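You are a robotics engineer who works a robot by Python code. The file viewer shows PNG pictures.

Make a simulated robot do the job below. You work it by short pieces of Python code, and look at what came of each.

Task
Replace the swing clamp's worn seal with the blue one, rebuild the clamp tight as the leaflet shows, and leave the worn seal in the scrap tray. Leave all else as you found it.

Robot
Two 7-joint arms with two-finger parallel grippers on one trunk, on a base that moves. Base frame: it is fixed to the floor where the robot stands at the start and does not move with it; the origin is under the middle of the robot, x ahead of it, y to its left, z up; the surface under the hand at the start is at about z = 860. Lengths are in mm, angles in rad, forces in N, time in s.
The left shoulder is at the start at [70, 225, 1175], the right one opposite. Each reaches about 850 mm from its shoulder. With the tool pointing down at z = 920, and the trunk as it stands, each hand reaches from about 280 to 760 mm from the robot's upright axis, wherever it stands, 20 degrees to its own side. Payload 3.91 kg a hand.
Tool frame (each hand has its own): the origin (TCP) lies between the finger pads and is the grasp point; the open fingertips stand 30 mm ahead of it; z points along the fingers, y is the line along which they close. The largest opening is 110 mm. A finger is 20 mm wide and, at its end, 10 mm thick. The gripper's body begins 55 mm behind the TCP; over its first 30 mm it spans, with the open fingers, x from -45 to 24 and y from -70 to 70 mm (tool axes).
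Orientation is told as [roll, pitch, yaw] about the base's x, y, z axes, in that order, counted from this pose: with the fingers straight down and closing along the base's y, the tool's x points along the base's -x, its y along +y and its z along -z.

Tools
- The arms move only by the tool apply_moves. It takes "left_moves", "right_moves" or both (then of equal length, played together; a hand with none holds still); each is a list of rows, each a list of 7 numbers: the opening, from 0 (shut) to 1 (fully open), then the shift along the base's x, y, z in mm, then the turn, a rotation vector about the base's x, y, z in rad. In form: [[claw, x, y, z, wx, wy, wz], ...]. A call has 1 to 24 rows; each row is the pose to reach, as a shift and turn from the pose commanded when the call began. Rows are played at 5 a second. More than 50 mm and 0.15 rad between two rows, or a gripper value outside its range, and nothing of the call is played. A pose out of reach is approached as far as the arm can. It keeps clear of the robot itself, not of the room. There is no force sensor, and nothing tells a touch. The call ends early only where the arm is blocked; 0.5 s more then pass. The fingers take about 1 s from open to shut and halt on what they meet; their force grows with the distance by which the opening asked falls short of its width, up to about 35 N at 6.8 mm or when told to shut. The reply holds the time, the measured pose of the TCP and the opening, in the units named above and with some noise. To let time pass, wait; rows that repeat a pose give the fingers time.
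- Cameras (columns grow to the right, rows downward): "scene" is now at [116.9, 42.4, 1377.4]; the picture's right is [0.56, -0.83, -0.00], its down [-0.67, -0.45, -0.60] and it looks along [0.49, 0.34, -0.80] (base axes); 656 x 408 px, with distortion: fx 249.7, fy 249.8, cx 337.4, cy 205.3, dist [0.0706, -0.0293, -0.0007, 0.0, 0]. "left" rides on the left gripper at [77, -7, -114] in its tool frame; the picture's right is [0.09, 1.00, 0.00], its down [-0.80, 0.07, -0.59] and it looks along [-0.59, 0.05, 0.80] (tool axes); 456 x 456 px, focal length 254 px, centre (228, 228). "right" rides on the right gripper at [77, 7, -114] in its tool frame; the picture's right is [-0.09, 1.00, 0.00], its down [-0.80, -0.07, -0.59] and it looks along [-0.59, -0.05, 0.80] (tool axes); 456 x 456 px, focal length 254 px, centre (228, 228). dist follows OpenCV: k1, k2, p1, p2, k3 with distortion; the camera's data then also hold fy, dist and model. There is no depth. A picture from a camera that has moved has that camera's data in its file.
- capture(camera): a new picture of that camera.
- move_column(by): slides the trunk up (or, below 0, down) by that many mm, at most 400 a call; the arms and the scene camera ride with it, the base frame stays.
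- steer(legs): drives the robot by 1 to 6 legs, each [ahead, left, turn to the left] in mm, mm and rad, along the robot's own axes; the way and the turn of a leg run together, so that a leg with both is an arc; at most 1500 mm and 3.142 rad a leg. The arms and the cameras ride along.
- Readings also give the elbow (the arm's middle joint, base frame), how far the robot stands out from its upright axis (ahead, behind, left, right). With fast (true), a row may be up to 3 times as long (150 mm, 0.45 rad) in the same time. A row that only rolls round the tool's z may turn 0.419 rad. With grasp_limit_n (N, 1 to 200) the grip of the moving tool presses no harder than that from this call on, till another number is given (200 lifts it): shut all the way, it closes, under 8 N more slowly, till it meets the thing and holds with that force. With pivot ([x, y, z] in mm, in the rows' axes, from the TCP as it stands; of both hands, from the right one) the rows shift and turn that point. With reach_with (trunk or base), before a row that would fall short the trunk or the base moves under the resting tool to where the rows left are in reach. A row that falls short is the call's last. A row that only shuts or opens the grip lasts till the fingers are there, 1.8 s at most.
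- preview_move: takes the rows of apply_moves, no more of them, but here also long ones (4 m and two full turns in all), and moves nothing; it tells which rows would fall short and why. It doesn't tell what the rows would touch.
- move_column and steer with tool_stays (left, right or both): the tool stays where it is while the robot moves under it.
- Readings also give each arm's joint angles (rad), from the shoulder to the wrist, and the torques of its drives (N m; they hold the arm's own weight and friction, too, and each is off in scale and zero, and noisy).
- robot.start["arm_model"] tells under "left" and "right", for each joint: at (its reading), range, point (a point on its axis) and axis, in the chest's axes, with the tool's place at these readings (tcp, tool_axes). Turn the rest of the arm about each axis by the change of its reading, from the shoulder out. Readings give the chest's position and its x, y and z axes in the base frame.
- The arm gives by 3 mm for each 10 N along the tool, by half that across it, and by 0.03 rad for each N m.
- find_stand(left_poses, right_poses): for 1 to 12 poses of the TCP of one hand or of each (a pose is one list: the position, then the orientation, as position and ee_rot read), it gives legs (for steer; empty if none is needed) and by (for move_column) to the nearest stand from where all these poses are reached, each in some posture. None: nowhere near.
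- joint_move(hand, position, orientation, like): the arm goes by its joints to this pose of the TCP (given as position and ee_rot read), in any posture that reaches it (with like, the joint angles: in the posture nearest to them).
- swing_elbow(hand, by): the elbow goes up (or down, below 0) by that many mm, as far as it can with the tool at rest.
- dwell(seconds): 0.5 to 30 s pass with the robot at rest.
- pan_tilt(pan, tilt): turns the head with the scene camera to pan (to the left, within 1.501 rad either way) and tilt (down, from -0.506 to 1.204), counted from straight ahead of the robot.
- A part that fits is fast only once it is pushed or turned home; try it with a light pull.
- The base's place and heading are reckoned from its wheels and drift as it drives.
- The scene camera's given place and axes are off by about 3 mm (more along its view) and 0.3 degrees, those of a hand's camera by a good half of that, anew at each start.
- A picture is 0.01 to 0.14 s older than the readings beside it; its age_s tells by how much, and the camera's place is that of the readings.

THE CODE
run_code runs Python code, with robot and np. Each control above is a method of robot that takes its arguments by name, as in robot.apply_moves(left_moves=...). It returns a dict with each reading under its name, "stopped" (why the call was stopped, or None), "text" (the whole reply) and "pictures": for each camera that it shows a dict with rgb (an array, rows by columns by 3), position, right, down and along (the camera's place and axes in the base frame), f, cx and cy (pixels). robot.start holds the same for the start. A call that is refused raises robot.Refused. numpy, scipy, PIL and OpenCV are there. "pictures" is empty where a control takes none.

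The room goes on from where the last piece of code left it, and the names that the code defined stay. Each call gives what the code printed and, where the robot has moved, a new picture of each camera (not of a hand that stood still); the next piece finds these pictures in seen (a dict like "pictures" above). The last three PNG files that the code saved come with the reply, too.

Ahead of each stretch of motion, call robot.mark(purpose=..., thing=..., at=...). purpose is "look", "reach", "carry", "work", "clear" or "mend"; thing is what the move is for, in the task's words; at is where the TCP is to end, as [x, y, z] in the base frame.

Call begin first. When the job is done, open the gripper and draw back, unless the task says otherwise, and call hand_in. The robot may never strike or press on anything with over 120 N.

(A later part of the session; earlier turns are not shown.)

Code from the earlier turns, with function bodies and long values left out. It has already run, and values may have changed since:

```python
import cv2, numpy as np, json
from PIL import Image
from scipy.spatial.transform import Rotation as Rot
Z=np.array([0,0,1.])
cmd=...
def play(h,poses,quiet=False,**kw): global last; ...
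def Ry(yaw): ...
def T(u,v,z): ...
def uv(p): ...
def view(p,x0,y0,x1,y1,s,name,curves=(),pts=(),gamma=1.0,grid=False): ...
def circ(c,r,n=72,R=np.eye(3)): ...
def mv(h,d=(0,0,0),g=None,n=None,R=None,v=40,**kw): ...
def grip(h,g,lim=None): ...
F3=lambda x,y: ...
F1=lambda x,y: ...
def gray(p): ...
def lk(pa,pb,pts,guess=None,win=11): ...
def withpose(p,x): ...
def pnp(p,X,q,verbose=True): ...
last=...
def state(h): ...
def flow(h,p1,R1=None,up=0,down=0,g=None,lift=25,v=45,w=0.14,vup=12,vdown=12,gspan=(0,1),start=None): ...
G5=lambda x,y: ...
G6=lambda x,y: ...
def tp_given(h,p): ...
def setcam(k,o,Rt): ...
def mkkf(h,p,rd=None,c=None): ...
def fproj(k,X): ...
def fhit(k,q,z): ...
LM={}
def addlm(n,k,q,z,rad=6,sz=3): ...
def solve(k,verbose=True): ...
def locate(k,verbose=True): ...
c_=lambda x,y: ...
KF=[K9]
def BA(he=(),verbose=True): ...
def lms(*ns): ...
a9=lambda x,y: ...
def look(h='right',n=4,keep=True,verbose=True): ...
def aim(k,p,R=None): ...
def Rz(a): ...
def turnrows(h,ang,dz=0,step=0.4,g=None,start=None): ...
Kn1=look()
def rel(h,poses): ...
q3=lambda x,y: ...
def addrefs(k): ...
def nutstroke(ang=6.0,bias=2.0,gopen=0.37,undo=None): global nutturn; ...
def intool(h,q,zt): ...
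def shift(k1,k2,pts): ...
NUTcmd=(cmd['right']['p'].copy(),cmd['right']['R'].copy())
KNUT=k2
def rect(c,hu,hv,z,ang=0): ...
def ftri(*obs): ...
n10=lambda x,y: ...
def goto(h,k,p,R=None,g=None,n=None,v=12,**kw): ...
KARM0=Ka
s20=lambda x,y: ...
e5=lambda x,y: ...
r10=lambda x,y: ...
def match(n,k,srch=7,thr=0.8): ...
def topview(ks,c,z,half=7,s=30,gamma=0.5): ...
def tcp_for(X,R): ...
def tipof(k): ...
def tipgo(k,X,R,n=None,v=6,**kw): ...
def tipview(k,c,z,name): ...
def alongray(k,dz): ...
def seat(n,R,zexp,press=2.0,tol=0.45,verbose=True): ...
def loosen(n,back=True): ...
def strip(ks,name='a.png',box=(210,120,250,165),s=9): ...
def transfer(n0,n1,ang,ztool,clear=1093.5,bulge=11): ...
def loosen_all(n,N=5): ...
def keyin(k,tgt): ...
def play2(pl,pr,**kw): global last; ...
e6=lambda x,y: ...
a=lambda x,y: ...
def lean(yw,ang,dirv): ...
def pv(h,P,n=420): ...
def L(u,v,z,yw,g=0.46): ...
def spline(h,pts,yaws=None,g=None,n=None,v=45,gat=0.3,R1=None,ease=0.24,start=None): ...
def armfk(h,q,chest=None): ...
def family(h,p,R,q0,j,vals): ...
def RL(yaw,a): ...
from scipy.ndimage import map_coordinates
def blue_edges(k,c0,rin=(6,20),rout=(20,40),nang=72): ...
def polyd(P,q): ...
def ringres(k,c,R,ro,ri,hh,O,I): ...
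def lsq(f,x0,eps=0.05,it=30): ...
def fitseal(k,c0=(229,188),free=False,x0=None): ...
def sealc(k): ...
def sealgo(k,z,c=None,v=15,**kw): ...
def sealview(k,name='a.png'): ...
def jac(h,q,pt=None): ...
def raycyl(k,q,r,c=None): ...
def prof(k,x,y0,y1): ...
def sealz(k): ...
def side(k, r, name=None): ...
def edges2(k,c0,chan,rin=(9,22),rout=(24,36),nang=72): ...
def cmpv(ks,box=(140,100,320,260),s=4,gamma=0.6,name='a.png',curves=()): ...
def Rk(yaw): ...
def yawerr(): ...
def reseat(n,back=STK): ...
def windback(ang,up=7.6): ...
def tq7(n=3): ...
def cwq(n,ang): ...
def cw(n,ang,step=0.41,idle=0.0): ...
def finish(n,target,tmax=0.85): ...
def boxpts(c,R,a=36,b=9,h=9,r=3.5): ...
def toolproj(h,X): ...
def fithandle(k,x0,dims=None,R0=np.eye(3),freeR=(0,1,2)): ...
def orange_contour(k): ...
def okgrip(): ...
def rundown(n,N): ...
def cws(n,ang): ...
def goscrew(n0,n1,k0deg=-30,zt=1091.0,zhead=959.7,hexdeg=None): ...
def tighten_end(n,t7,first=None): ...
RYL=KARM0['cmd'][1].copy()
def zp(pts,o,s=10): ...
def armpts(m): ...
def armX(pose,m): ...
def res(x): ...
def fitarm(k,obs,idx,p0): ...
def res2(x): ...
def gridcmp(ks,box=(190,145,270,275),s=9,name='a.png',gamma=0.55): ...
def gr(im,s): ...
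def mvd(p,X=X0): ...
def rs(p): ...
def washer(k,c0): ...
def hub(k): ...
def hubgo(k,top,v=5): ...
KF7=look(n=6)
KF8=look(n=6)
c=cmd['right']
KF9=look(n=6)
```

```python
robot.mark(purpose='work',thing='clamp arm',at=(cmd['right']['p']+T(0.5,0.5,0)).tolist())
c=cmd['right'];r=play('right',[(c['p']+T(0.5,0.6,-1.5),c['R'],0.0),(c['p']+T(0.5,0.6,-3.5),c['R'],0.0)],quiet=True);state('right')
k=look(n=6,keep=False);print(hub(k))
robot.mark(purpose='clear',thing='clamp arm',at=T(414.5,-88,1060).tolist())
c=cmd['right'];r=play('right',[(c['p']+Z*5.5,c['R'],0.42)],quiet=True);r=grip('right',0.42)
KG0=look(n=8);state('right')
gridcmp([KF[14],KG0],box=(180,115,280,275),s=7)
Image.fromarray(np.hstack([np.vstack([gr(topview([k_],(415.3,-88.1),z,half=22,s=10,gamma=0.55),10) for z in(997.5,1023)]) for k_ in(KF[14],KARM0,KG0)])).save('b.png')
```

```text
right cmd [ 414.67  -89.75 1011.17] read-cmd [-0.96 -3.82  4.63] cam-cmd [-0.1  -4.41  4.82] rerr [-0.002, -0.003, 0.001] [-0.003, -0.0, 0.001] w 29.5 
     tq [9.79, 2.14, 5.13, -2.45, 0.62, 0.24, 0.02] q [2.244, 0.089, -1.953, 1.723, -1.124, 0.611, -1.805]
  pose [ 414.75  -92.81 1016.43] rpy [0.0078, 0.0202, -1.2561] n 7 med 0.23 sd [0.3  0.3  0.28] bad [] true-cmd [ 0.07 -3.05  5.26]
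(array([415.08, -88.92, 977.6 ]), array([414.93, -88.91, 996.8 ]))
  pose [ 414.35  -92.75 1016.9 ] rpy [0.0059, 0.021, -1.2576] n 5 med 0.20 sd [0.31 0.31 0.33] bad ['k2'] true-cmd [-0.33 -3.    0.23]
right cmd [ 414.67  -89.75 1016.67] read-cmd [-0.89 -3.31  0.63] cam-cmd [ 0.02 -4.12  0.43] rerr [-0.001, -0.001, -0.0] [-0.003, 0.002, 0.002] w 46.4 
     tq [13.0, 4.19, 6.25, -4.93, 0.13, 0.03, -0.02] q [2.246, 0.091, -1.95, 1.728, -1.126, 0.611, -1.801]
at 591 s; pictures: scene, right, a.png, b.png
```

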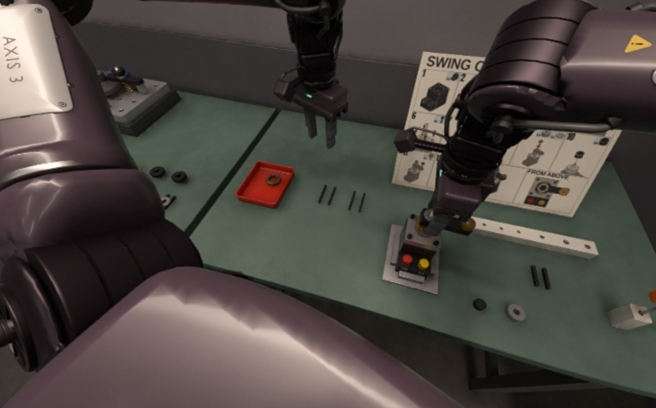

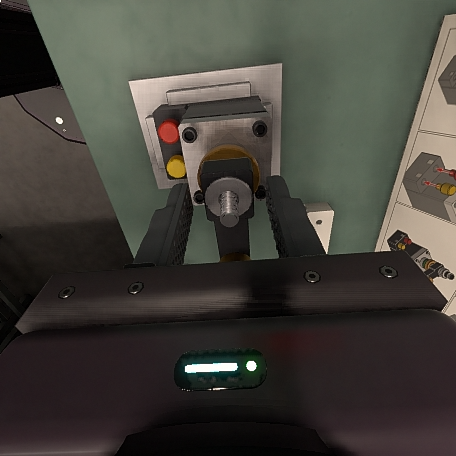

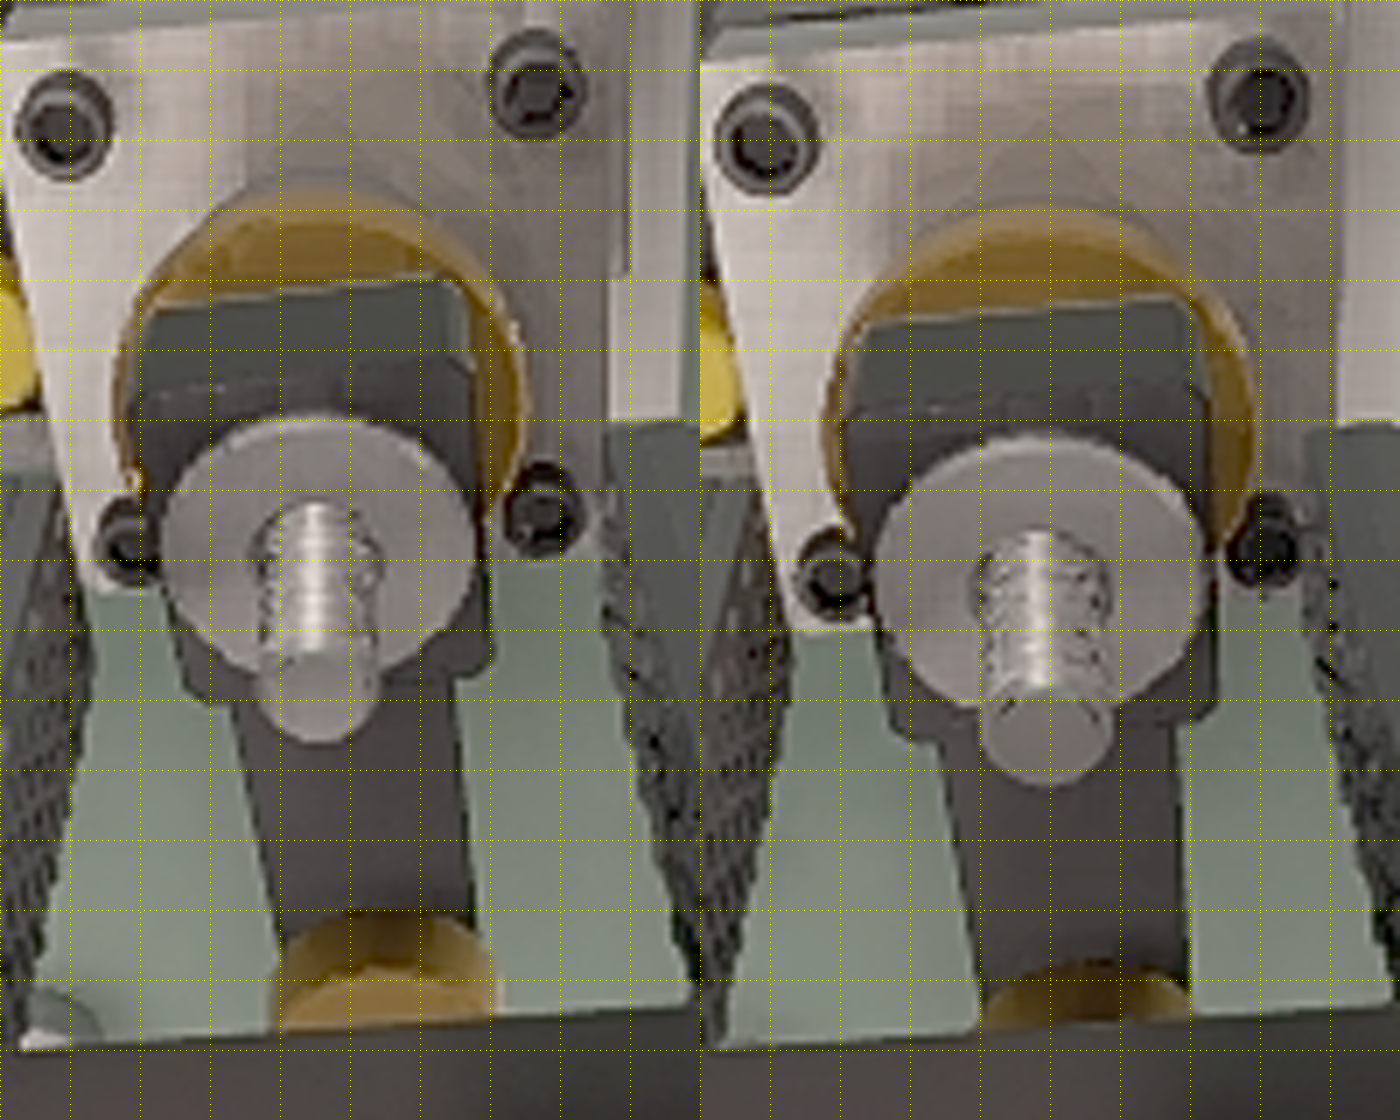

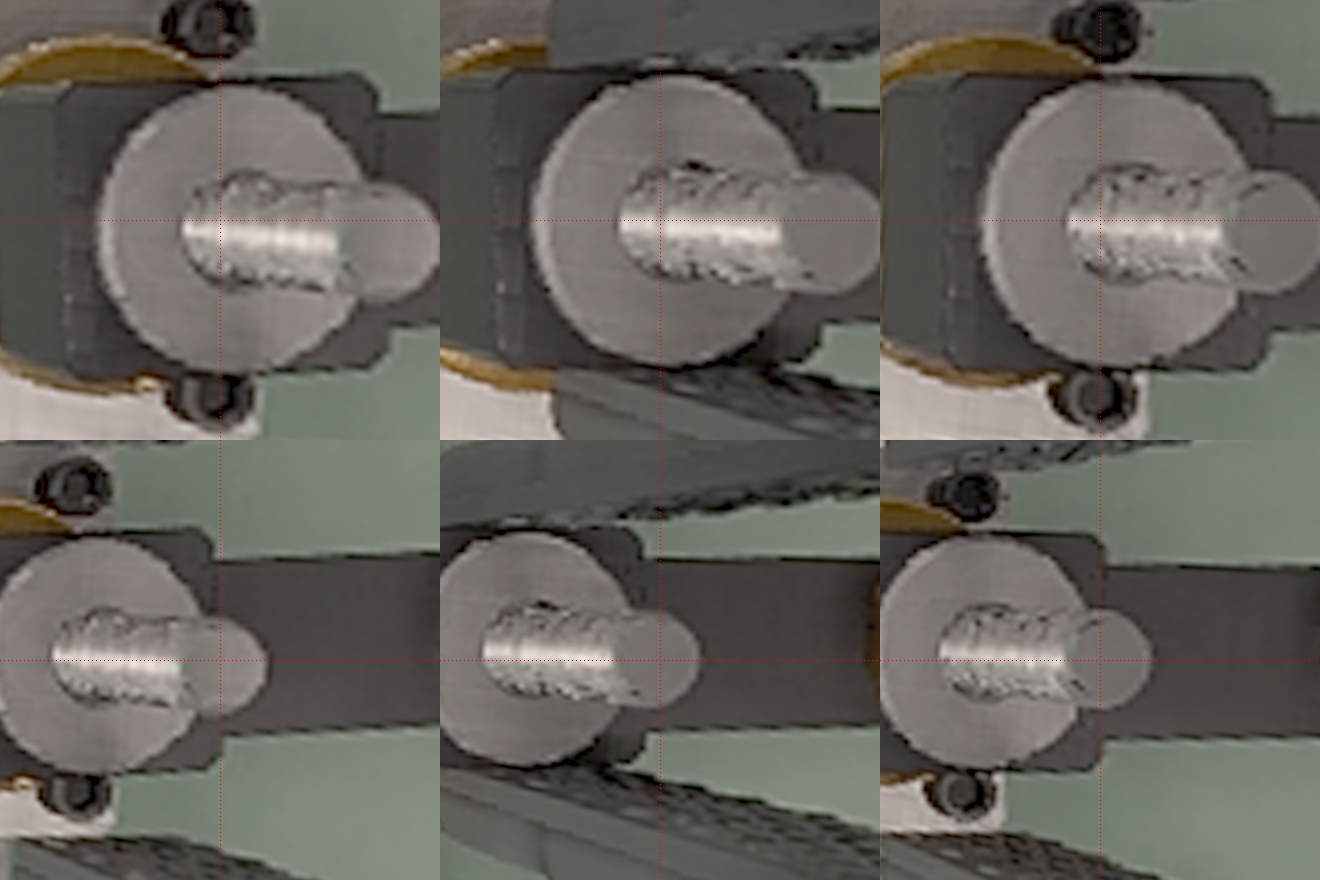

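```python
print(NUTcmd if not isinstance(NUTcmd,dict) else uv(NUTcmd['p']))
P=flow('right',T(335.3,-274.6,918),R1=RYL,up=42,down=14,lift=(14,-20),vup=21,vdown=14)
print([np.round(uv(p)).tolist() for p,R,g in P]);t_=pv('right',P);print(t_)
if 'every row' in t_:
    robot.mark(purpose='reach',thing='knurled nut',at=T(336,-277,891).tolist())
    r=play('right',P,quiet=True);state('right')
    KN0=look(n=8)
    view(KN0,170,120,290,240,8,'a.png',gamma=0.55,curves=[circ(T(336,-276.9,872),14.5),circ(T(336,-276.9,860),14.5)])
    gridcmp([KNUT,Kn1],box=(170,130,290,260),s=6,name='b.png');print(uv(KNUT['o']),uv(Kn1['o']))
```

```text
(array([ 404.68, -155.2 ,  890.  ]), array([[-0.32,  0.95,  0.  ],
       [ 0.95,  0.32, -0.  ],
       [-0.  , -0.  , -1.  ]]))
[[415.0, -90.0, 1038.0], [415.0, -90.0, 1059.0], [405.0, -112.0, 1061.0], [393.0, -139.0, 1055.0], [380.0, -171.0, 1045.0], [366.0, -204.0, 1030.0], [352.0, -235.0, 1009.0], [342.0, -258.0, 983.0], [337.0, -271.0, 957.0], [335.0, -275.0, 932.0], [335.0, -275.0, 918.0]]
every row is in reach
right cmd [ 335.3 -274.6  918. ] read-cmd [ 1.59 -1.77 -0.2 ] cam-cmd [ 2.7  -0.86  0.81] rerr [0.003, -0.002, -0.001] [0.001, 0.002, 0.0] w 46.4 
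     tq [13.13, -1.32, 6.87, -2.66, -0.01, 0.08, -0.03] q [2.169, 0.646, -2.227, 2.121, -1.098, 0.255, -2.084]
  pose [ 336.96 -275.95  918.09] rpy [0.0044, -0.0009, -1.2452] n 3 med 0.25 sd [0.43 0.39 0.54] bad [] true-cmd [ 1.66 -1.35  0.09]
[ 335.22 -277.63  890.12] [ 415.    -87.82 1030.75]
at 594 s; pictures: scene, right, a.png, b.png
```

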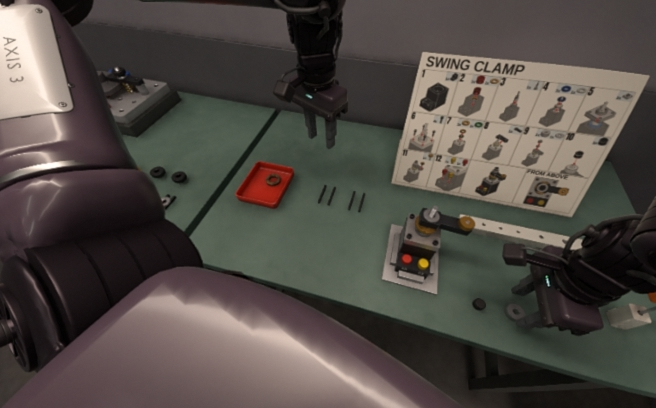

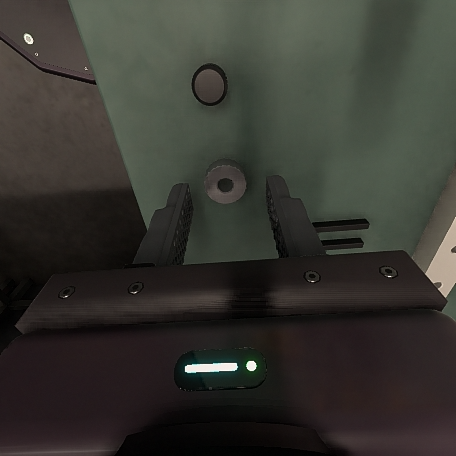

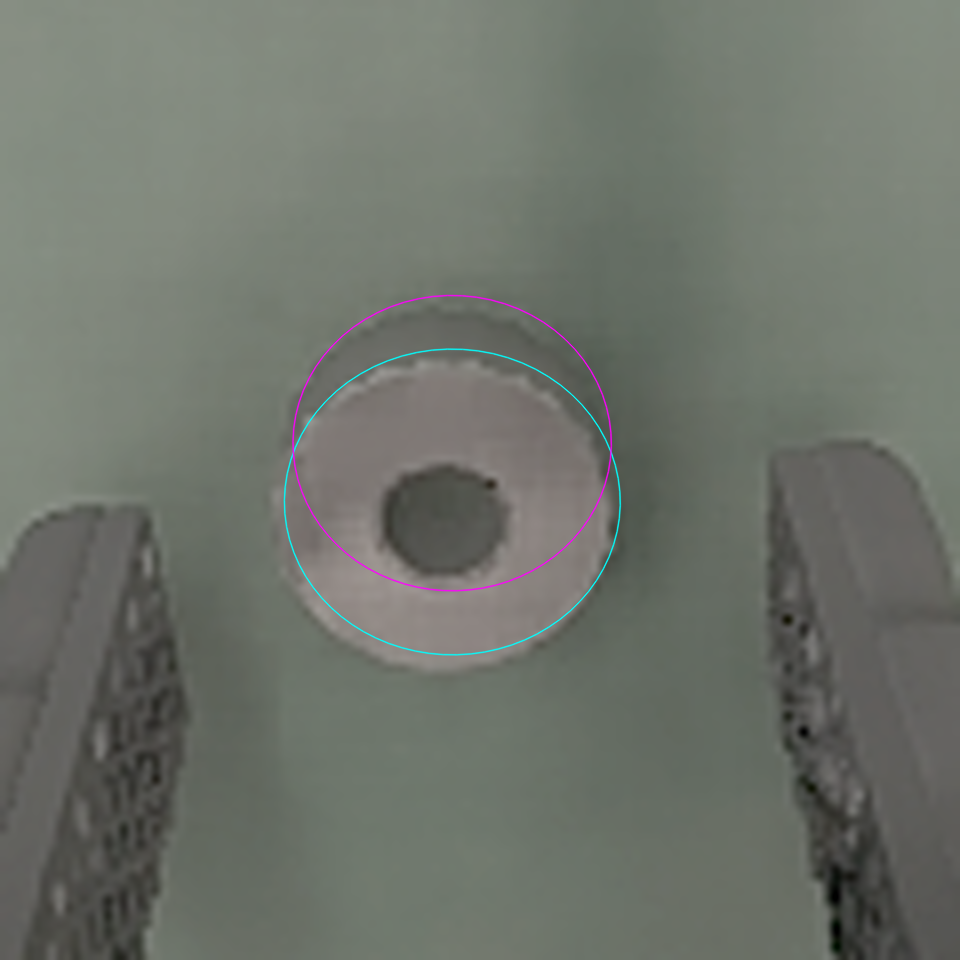

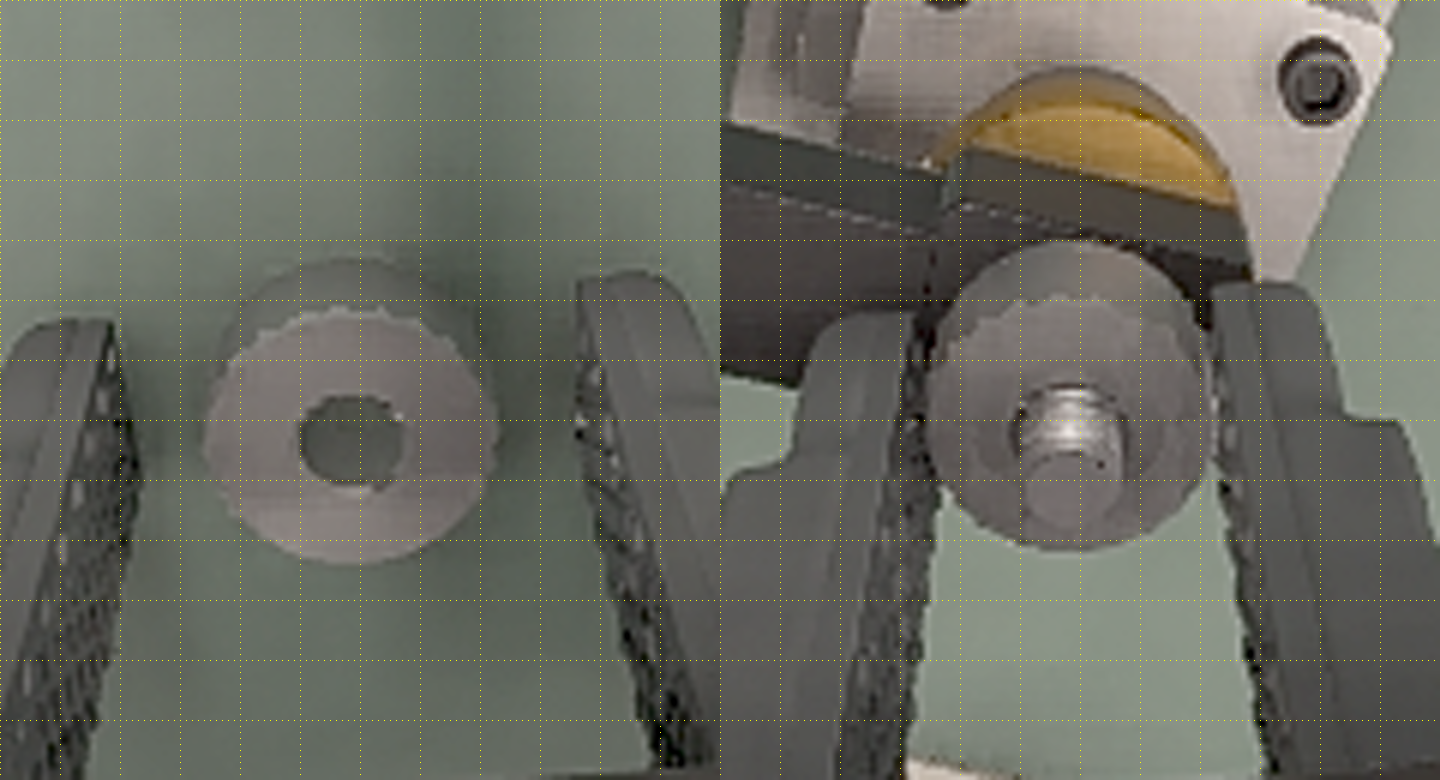

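```python
cn=fhit(KN0,zp([(444,518)],(170,120),8),872)[0];print(uv(cn))
for n in('nutc','nut2'): LM[n]['on']=False
r=goto('right',KN0,cn*[1,1,0]+Z*892.2,Ry(-1.245),v=10);state('right')
KN1=look(n=8,keep=False);gridcmp([Kn1,KN1],box=(190,160,270,230),s=9)
def nutfit(k,c0=(228,200)):
    im=k['rgb'].astype(np.float32);f=cv2.GaussianBlur(im[...,0]-im[...,1],(0,0),0.6);O=[]
    for a in np.linspace(-0.2,np.pi+0.2,40):
        d=np.array([np.cos(a),np.sin(a)*0.86]);rr=np.arange(18,30,0.1);pts=np.array(c0)+rr[:,None]*d
        v_=map_coordinates(f,[pts[:,1],pts[:,0]],order=3);g=-np.gradient(v_);j=np.argmax(g)
        if 3<j<len(g)-3 and g[j]>0.15: O.append(pts[j])
    O=np.array(O)
    x,e=lsq(lambda x:polyd(toolproj('right',circ(x,14.5,90)),O),[0,0,20]);return x,e,len(O)
print(nutfit(KN1),nutfit(KNUT))
```

```text
[ 335.24 -277.7   872.  ]
right cmd [ 333.57 -276.35  892.11] read-cmd [ 1.17 -1.09  1.29] cam-cmd [ 1.75 -2.66  1.78] rerr [-0.001, 0.001, -0.002] [-0.004, 0.003, -0.002] w 46.4 
     tq [12.26, -1.37, 6.68, -1.78, -0.06, 0.1, -0.04] q [2.065, 0.66, -2.203, 2.098, -1.115, 0.18, -2.11]
  pose [ 334.64 -278.04  893.67] rpy [-0.0027, -0.0028, -1.2474] n 1 med 0.04 sd [0.43 0.45 0.58] bad [] true-cmd [ 1.07 -1.69  1.55]
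(array([-0.68,  0.7 , 21.97]), np.float64(0.15864831215549086), 40) (array([-0.72,  0.04, 17.98]), np.float64(0.20105504351246256), 40)
at 596 s; pictures: scene, right, a.png
```

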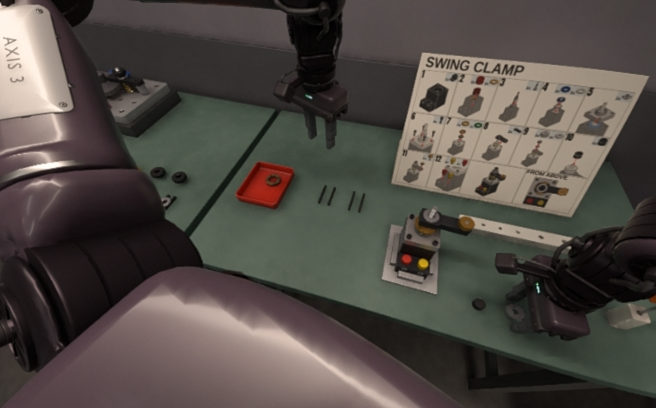

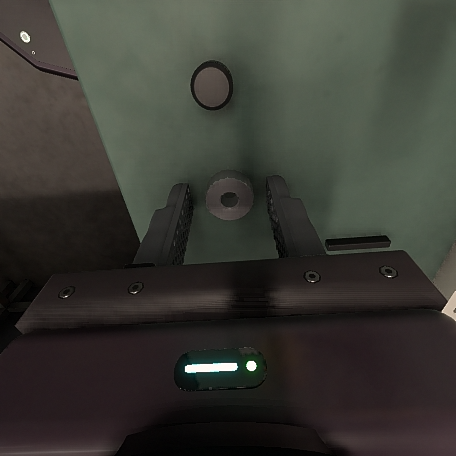

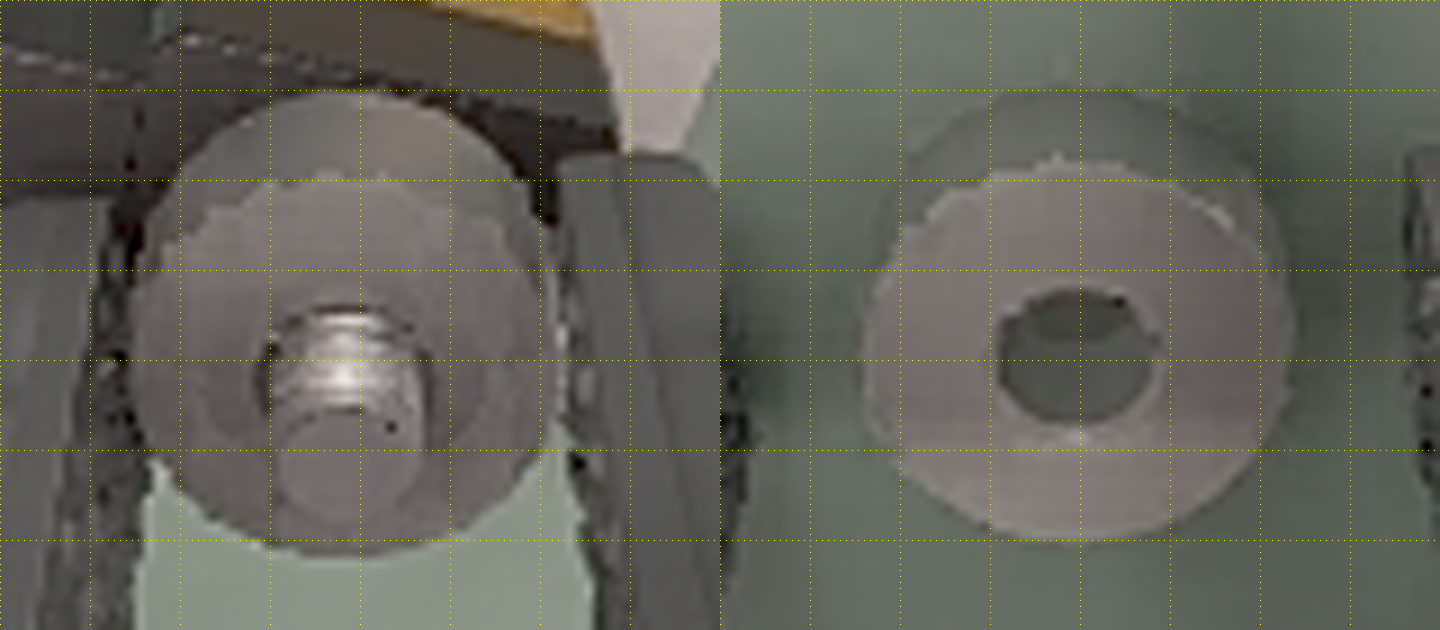

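```python
r=mv('right',(0.6,-0.5,-1.6),n=1);r=grip('right',0.0,200);state('right')
KN2=look(n=8,keep=False,verbose=False);print(nutfit(KN2));gridcmp([Kn1,KN2],box=(190,160,270,230),s=9)
c0=cmd['right'];up=[(c0['p']+Z*d,c0['R'],0.0) for d in(8,24)];st=dict(p=up[-1][0],R=c0['R'],g=0.0)
YN=-0.12
P=up+spline('right',[(338,-262,975),(360,-200,1040),(395,-125,1068),(414.3,-86.7,1062)],R1=Ry(YN),start=st,v=36)
print([np.round(uv(p)).tolist() for p,R,g in P]);t_=pv('right',P);print(t_)
```

```text
right cmd [ 334.17 -276.85  890.51] read-cmd [ 0.25 -3.44  0.09] cam-cmd [ 1.98 -3.59  1.73] rerr [0.001, -0.0, -0.002] [-0.002, 0.004, -0.002] w 28.2 
     tq [13.46, -1.09, 6.98, -1.65, 0.05, 0.04, 0.03] q [2.061, 0.663, -2.206, 2.096, -1.11, 0.175, -2.115]
(array([-2.62, -0.08, 23.84]), np.float64(0.11978032650540474), 26)
[[334.0, -277.0, 899.0], [334.0, -277.0, 915.0], [335.0, -274.0, 938.0], [337.0, -267.0, 961.0], [340.0, -257.0, 986.0], [346.0, -236.0, 1011.0], [356.0, -209.0, 1034.0], [368.0, -182.0, 1050.0], [381.0, -153.0, 1063.0], [394.0, -128.0, 1068.0], [404.0, -106.0, 1067.0], [414.0, -87.0, 1062.0]]
every row is in reach
at 597 s; pictures: scene, right, a.png
```

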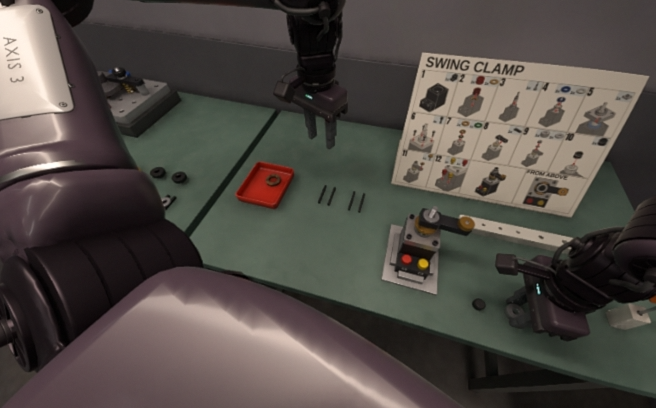

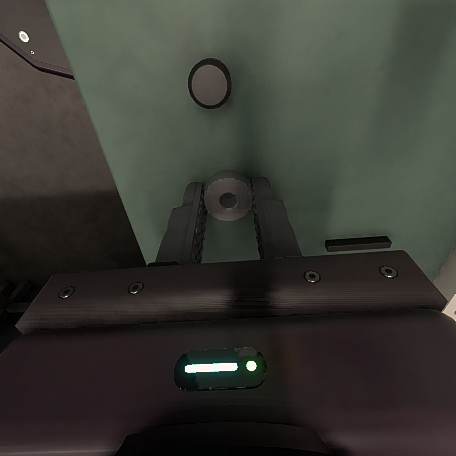

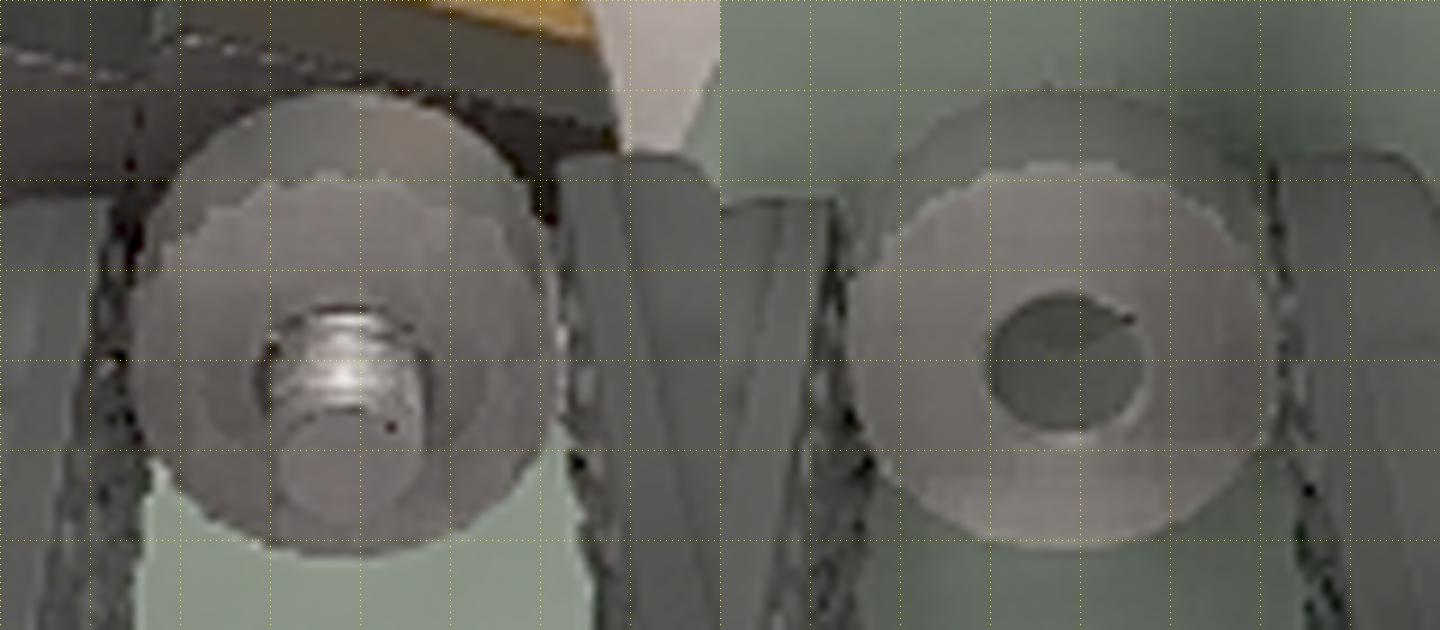

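```python
NT=intool('right',zp([(1066-720,358)],(190,160),9)[0],20.6);print(NT,intool('right',zp([(345,367)],(190,160),9)[0],19.2))
robot.mark(purpose='carry',thing='knurled nut',at=T(415.3,-88.6,1038).tolist())
r=play('right',P,quiet=True);state('right')
KN3=look(n=8)
def nutb(k): return uv(k['o']+k['Rt']@(NT+[0,0,12]))
print('nut bottom',nutb(KN3))
view(KN3,190,140,270,230,11,'a.png',gamma=0.55,curves=[circ(T(415.35,-88.7,1023),4.3),circ(T(415.2,-88.3,1000),14),circ(T(415.2,-88.3,1000),5),circ(KN3['o']+KN3['Rt']@NT,14.5)])
```

```text
[ 0.85  0.25 20.6 ] [ 0.97  0.19 19.2 ]
right cmd [ 414.3  -86.7 1062. ] read-cmd [ 0.8  -1.12 -0.1 ] cam-cmd [ 1.81 -2.74  0.78] rerr [0.002, -0.002, 0.006] [-0.0, 0.0, 0.004] w 28.2 
     tq [12.33, 4.65, 5.74, -5.92, 0.1, 0.05, 0.06] q [2.395, 0.047, -1.986, 1.684, -1.096, 0.771, -2.944]
  pose [ 415.32  -88.72 1062.34] rpy [0.0027, -0.0015, -0.1152] n 16 med 0.17 sd [0.3  0.22 0.19] bad [] true-cmd [ 1.02 -2.02  0.34]
nut bottom [ 414.74  -88.07 1029.74]
at 600 s; pictures: scene, right, a.png
```

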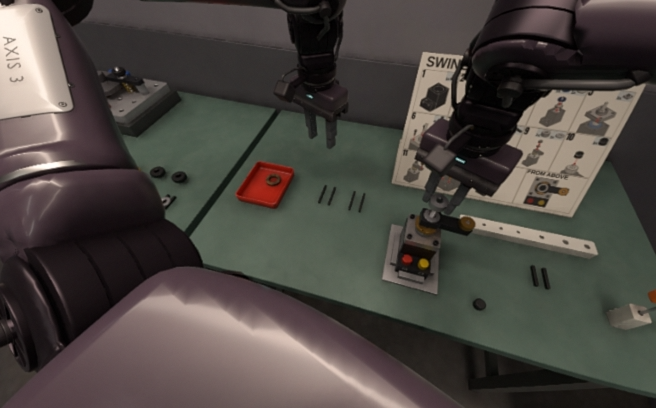

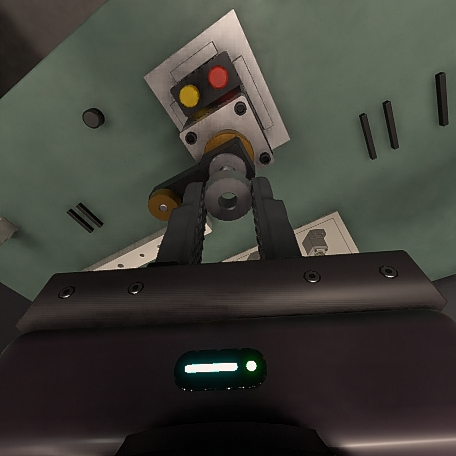

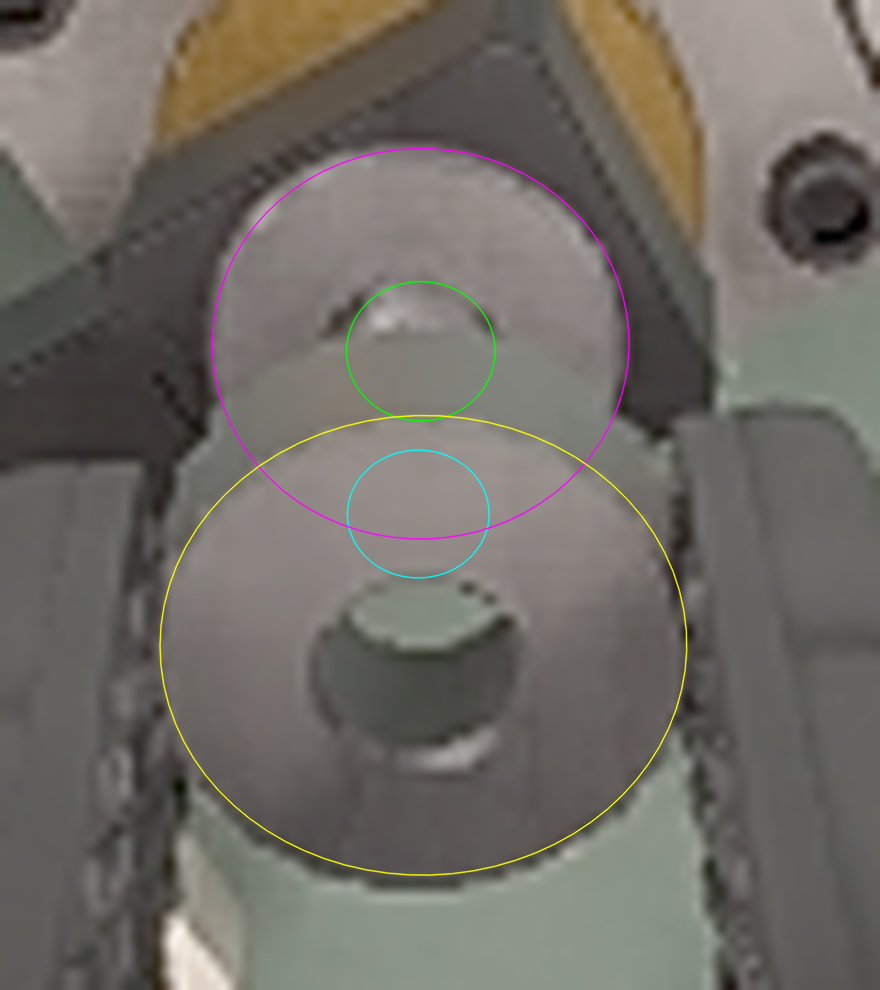

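```python
NT=np.array([0.05,-0.1,20.6]);RODC=(415.2,-88.8)
print(nutb(KN3))
e=T(*RODC,0)-T(*nutb(KN3));e[2]=0;c=cmd['right'];z0=nutb(KN3)[2]
r=play('right',[(c['p']+e+Z*(z-z0),c['R'],0.0) for z in(1026,1022.5,1018,1013)],quiet=True);state('right')
KN4=look(n=5);print(nutb(KN4))
if KN4['o'][2]-KN4['cmd'][0][2]<2:
    e=T(415.15,-88.5,0)-T(*nutb(KN4));e[2]=0;c=cmd['right'];z0=nutb(KN4)[2]
    r=play('right',[(c['p']+e+Z*(z-z0),c['R'],0.0) for z in(1009.5,1006.5,1004.2)],quiet=True);state('right')
    KN5=look(n=5);print(nutb(KN5))
    gridcmp([KN4,KN5],box=(190,140,270,230),s=9)
```

```text
[ 415.32  -88.73 1029.74]
right cmd [ 414.18  -86.77 1045.26] read-cmd [ 0.89 -2.4  -0.46] cam-cmd [ 2.41 -3.06  1.83] rerr [-0.001, 0.0, 0.003] [-0.004, 0.001, 0.002] w 28.2 
     tq [13.41, 4.91, 6.14, -5.28, 0.11, 0.3, 0.01] q [2.363, 0.047, -1.995, 1.702, -1.079, 0.733, -2.925]
  pose [ 415.73  -89.1  1045.94] rpy [0.0013, -0.0008, -0.1164] n 12 med 0.16 sd [0.29 0.25 0.22] bad [] true-cmd [ 1.55 -2.33  0.68]
[ 415.68  -89.14 1013.34]
right cmd [ 413.65  -86.13 1036.12] read-cmd [ 2.08 -2.95  0.38] cam-cmd [ 3.38 -2.04  1.41] rerr [0.003, -0.004, 0.0] [0.0, -0.005, 0.001] w 28.3 
     tq [12.45, 3.19, 7.2, -3.83, 0.22, 1.01, 0.07] q [2.347, 0.049, -1.997, 1.716, -1.068, 0.703, -2.911]
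  pose [ 415.7   -89.26 1036.7 ] rpy [0.004, -0.0048, -0.1177] n 12 med 0.12 sd [0.28 0.23 0.2 ] bad [] true-cmd [ 2.05 -3.13  0.58]
[ 415.81  -89.28 1004.1 ]
at 603 s; pictures: scene, right, a.png
```

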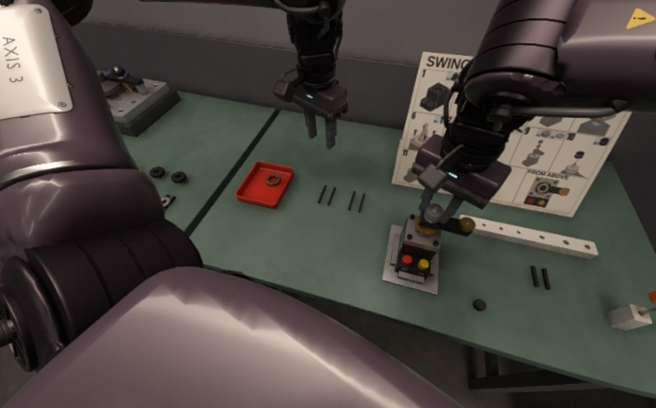

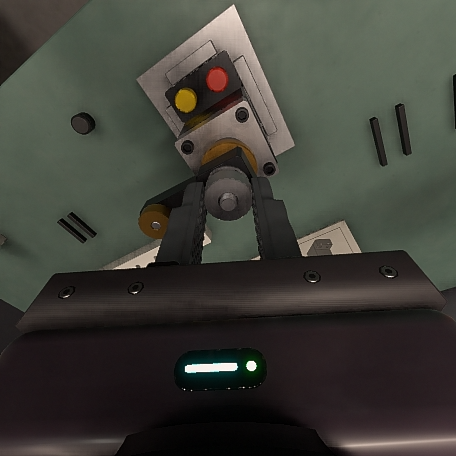

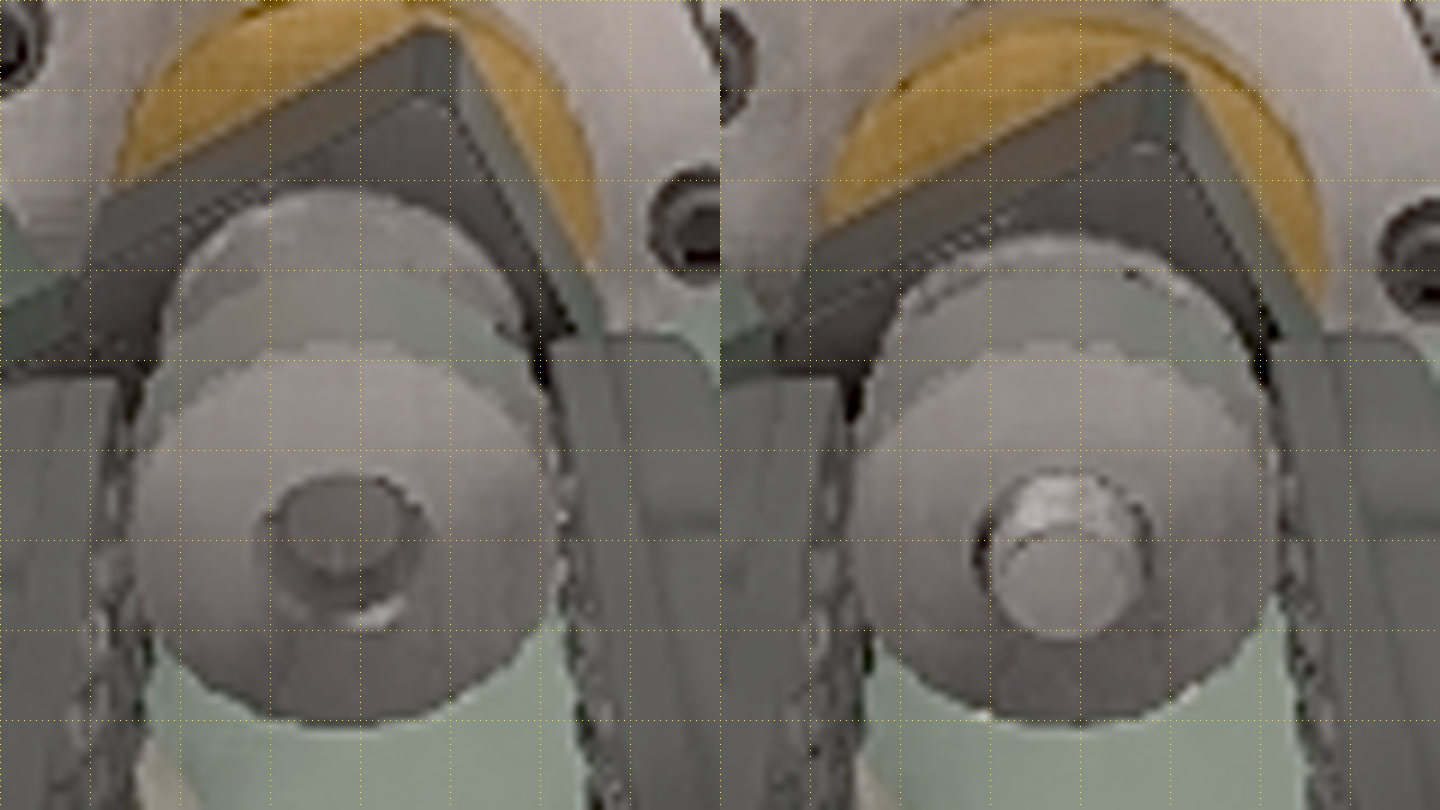

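```python
robot.mark(purpose='work',thing='knurled nut',at=T(415.5,-89,1035).tolist())
r=mv('right',(0.9,-0.8,-1.5),n=2);state('right')
KN6=look(n=5);print(nutb(KN6))
```

```text
right cmd [ 414.55  -86.93 1034.62] read-cmd [ 1.18 -2.15  1.78] cam-cmd [ 2.35 -1.35  2.87] rerr [0.003, -0.004, 0.0] [0.001, -0.006, 0.001] w 28.2 
     tq [10.22, 3.04, 5.15, -3.12, 0.16, 0.89, -0.05] q [2.346, 0.051, -1.997, 1.716, -1.066, 0.703, -2.911]
  pose [ 415.69  -89.29 1036.69] rpy [0.005, -0.005, -0.1179] n 12 med 0.15 sd [0.28 0.23 0.2 ] bad ['yel', 'red'] true-cmd [ 1.14 -2.36  2.07]
[ 415.82  -89.28 1004.09]
at 604 s; pictures: scene
```

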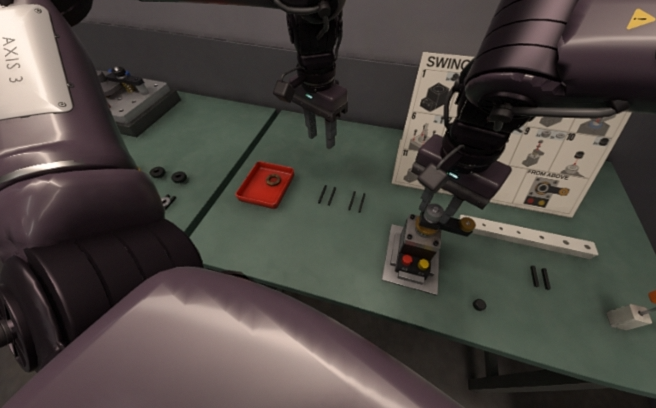

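```python
J=jac('right',last['right_joint angles']);print(np.round(J,2))
t4=np.array([13.41,4.91,6.14,-5.28,0.11,0.05,0.01]);W=1/np.array([.5,.5,.4,.4,.08,.08,.05])
for t_ in([12.45,3.19,7.2,-3.83,0.22,1.01,0.07],last['right_joint torques']):
    dt=np.array(t_)-t4;Jf=J[:,:3]+np.cross(J[:,3:],[0,0,-0.026])
    F=np.linalg.lstsq(Jf*W[:,None],-dt*W,rcond=None)[0];print(uv(F),'res',np.round(-Jf@F-dt,2))
print(KN6['o'][2]-KN6['cmd'][0][2])
```

```text
[[ 0.13  0.    0.35  0.   -1.    0.  ]
 [ 0.19 -0.16  0.19  0.7  -0.   -0.71]
 [-0.18  0.34  0.21  0.71 -0.05  0.7 ]
 [-0.32 -0.13 -0.22 -0.62  0.41  0.66]
 [-0.02  0.22  0.    0.75  0.08  0.65]
 [-0.19 -0.02 -0.   -0.11  0.99  0.  ]
 [ 0.   -0.   -0.    0.01  0.01 -1.  ]]
[ 4.29 -1.53  0.55] res [ 0.05  0.72 -0.32  0.15  0.03  0.02 -0.06]
[ 3.56 -0.98  6.56] res [ 0.33 -0.06  0.21  0.51 -0.   -0.03  0.06]
2.0744274370840685
at 604 s; pictures: none, as the robot has not moved
```

```python
ndone=0.0;NL=[]
def nutrep(tag):
    k=look(keep=False,verbose=False,n=3);NL.append(k)
    print(tag,'turns %.2f'%(ndone/2/np.pi),uv(k['o']),'t-c',uv(k['o']-k['cmd'][0]),'n',len(k['obs']),'w',last['right_gripper_width'],'q7',last['right_joint angles'][6],'tq',last['right_joint torques'][4:],'yawerr %.3f'%yawerr());return k
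def nutcw(ang,press=0.0,lat=(0,0),slow=True):
    global ndone
    c=cmd['right'];ax=-c['R'][:,2]
    m=int(np.ceil((ang-0.22)/0.41));fr=[(ang-0.22)*(i+1)/m for i in range(m)]+[ang-0.06,ang] if ang>0.3 else [ang]
    rows=[(c['p']+T(*lat,0)*min(1,(i+1)/2)-Z*(a*1.5/2/np.pi+press*min(1,(i+1)/2)),Rot.from_rotvec(-ax*a).as_matrix()@c['R'],0.0) for i,a in enumerate(fr)]
    r=play('right',rows,quiet=True);ndone+=ang
    if r['stopped']: print(r['stopped'])
    return nutrep('end  ')
k=nutcw(5.72,lat=(0.4,0));gridcmp([KN6,k],box=(190,140,270,230),s=9)
```

```text
end   turns 0.91 [ 416.    -89.07 1035.11] t-c [ 1.05 -2.14  1.86] n 20 w 28.2 q7 2.714 tq [-0.65, 0.11, 0.07] yawerr 0.003
at 607 s; pictures: scene, right, a.png
```

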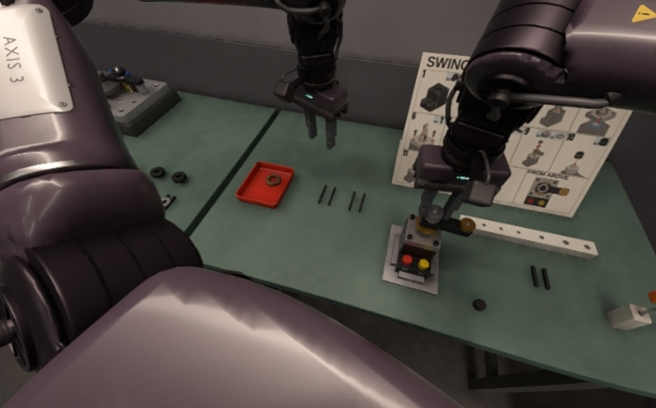

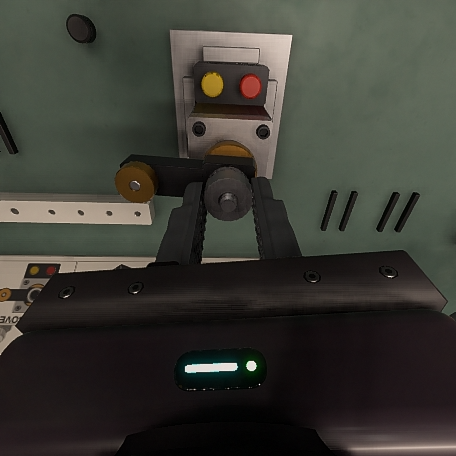

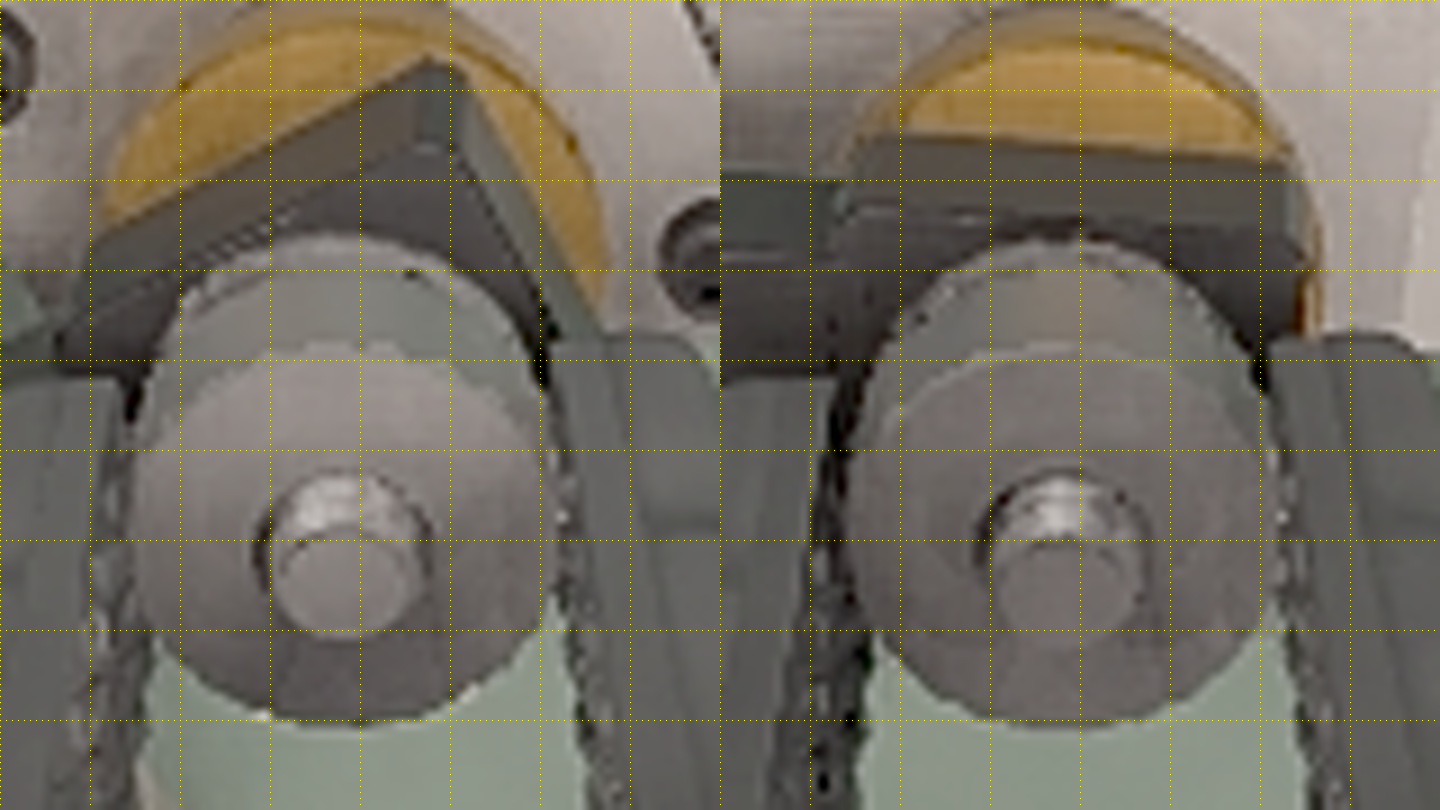

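```python
def nutback(ang=5.72,undo=0.0,lat=(0,0)):
    c=cmd['right'];robot.mark(purpose='work',thing='knurled nut',at=T(415.5,-89,c['p'][2]).tolist())
    s=dict(p=c['p']+T(*lat,undo),R=c['R'].copy(),g=0.37)
    rows=[(s['p'],s['R'],0.37),(s['p'],s['R'],0.37)][:1]+turnrows('right',ang,step=0.41,start=s)
    # opening alone first so that the pads are off the nut before the wrist turns
    r=play('right',[(c['p'].copy(),c['R'].copy(),0.37)],quiet=True)
    rows=turnrows('right',ang,step=0.41,start=s);rows.append((rows[-1][0],rows[-1][1],0.0))
    r=play('right',rows,quiet=True)
    return nutrep('start')
nutback(undo=0.8,lat=(0,0));k=nutcw(5.72)
if last['right_joint torques'][6]<0.2:
    nutback();k=nutcw(5.72)
gridcmp([NL[-2],NL[-1]],box=(190,140,270,230),s=9)
```

```text
start turns 0.91 [ 415.02  -89.08 1034.37] t-c [ 0.07 -2.16  0.32] n 13 w 28.6 q7 -2.618 tq [0.08, 0.07, 0.05] yawerr 0.002
end   turns 1.82 [ 415.36  -88.99 1033.23] t-c [ 0.41 -2.06  0.55] n 20 w 28.5 q7 2.716 tq [-0.58, -0.32, 0.08] yawerr 0.001
start turns 1.82 [ 415.09  -89.57 1033.66] t-c [ 0.14 -2.64  0.97] n 13 w 28.2 q7 -2.644 tq [0.02, 0.13, 0.02] yawerr 0.006
end   turns 2.73 [ 415.31  -88.71 1032.08] t-c [ 0.35 -1.78  0.76] n 20 w 28.1 q7 2.714 tq [-0.35, -0.32, 0.04] yawerr 0.003
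at 624 s; pictures: scene, a.png
```

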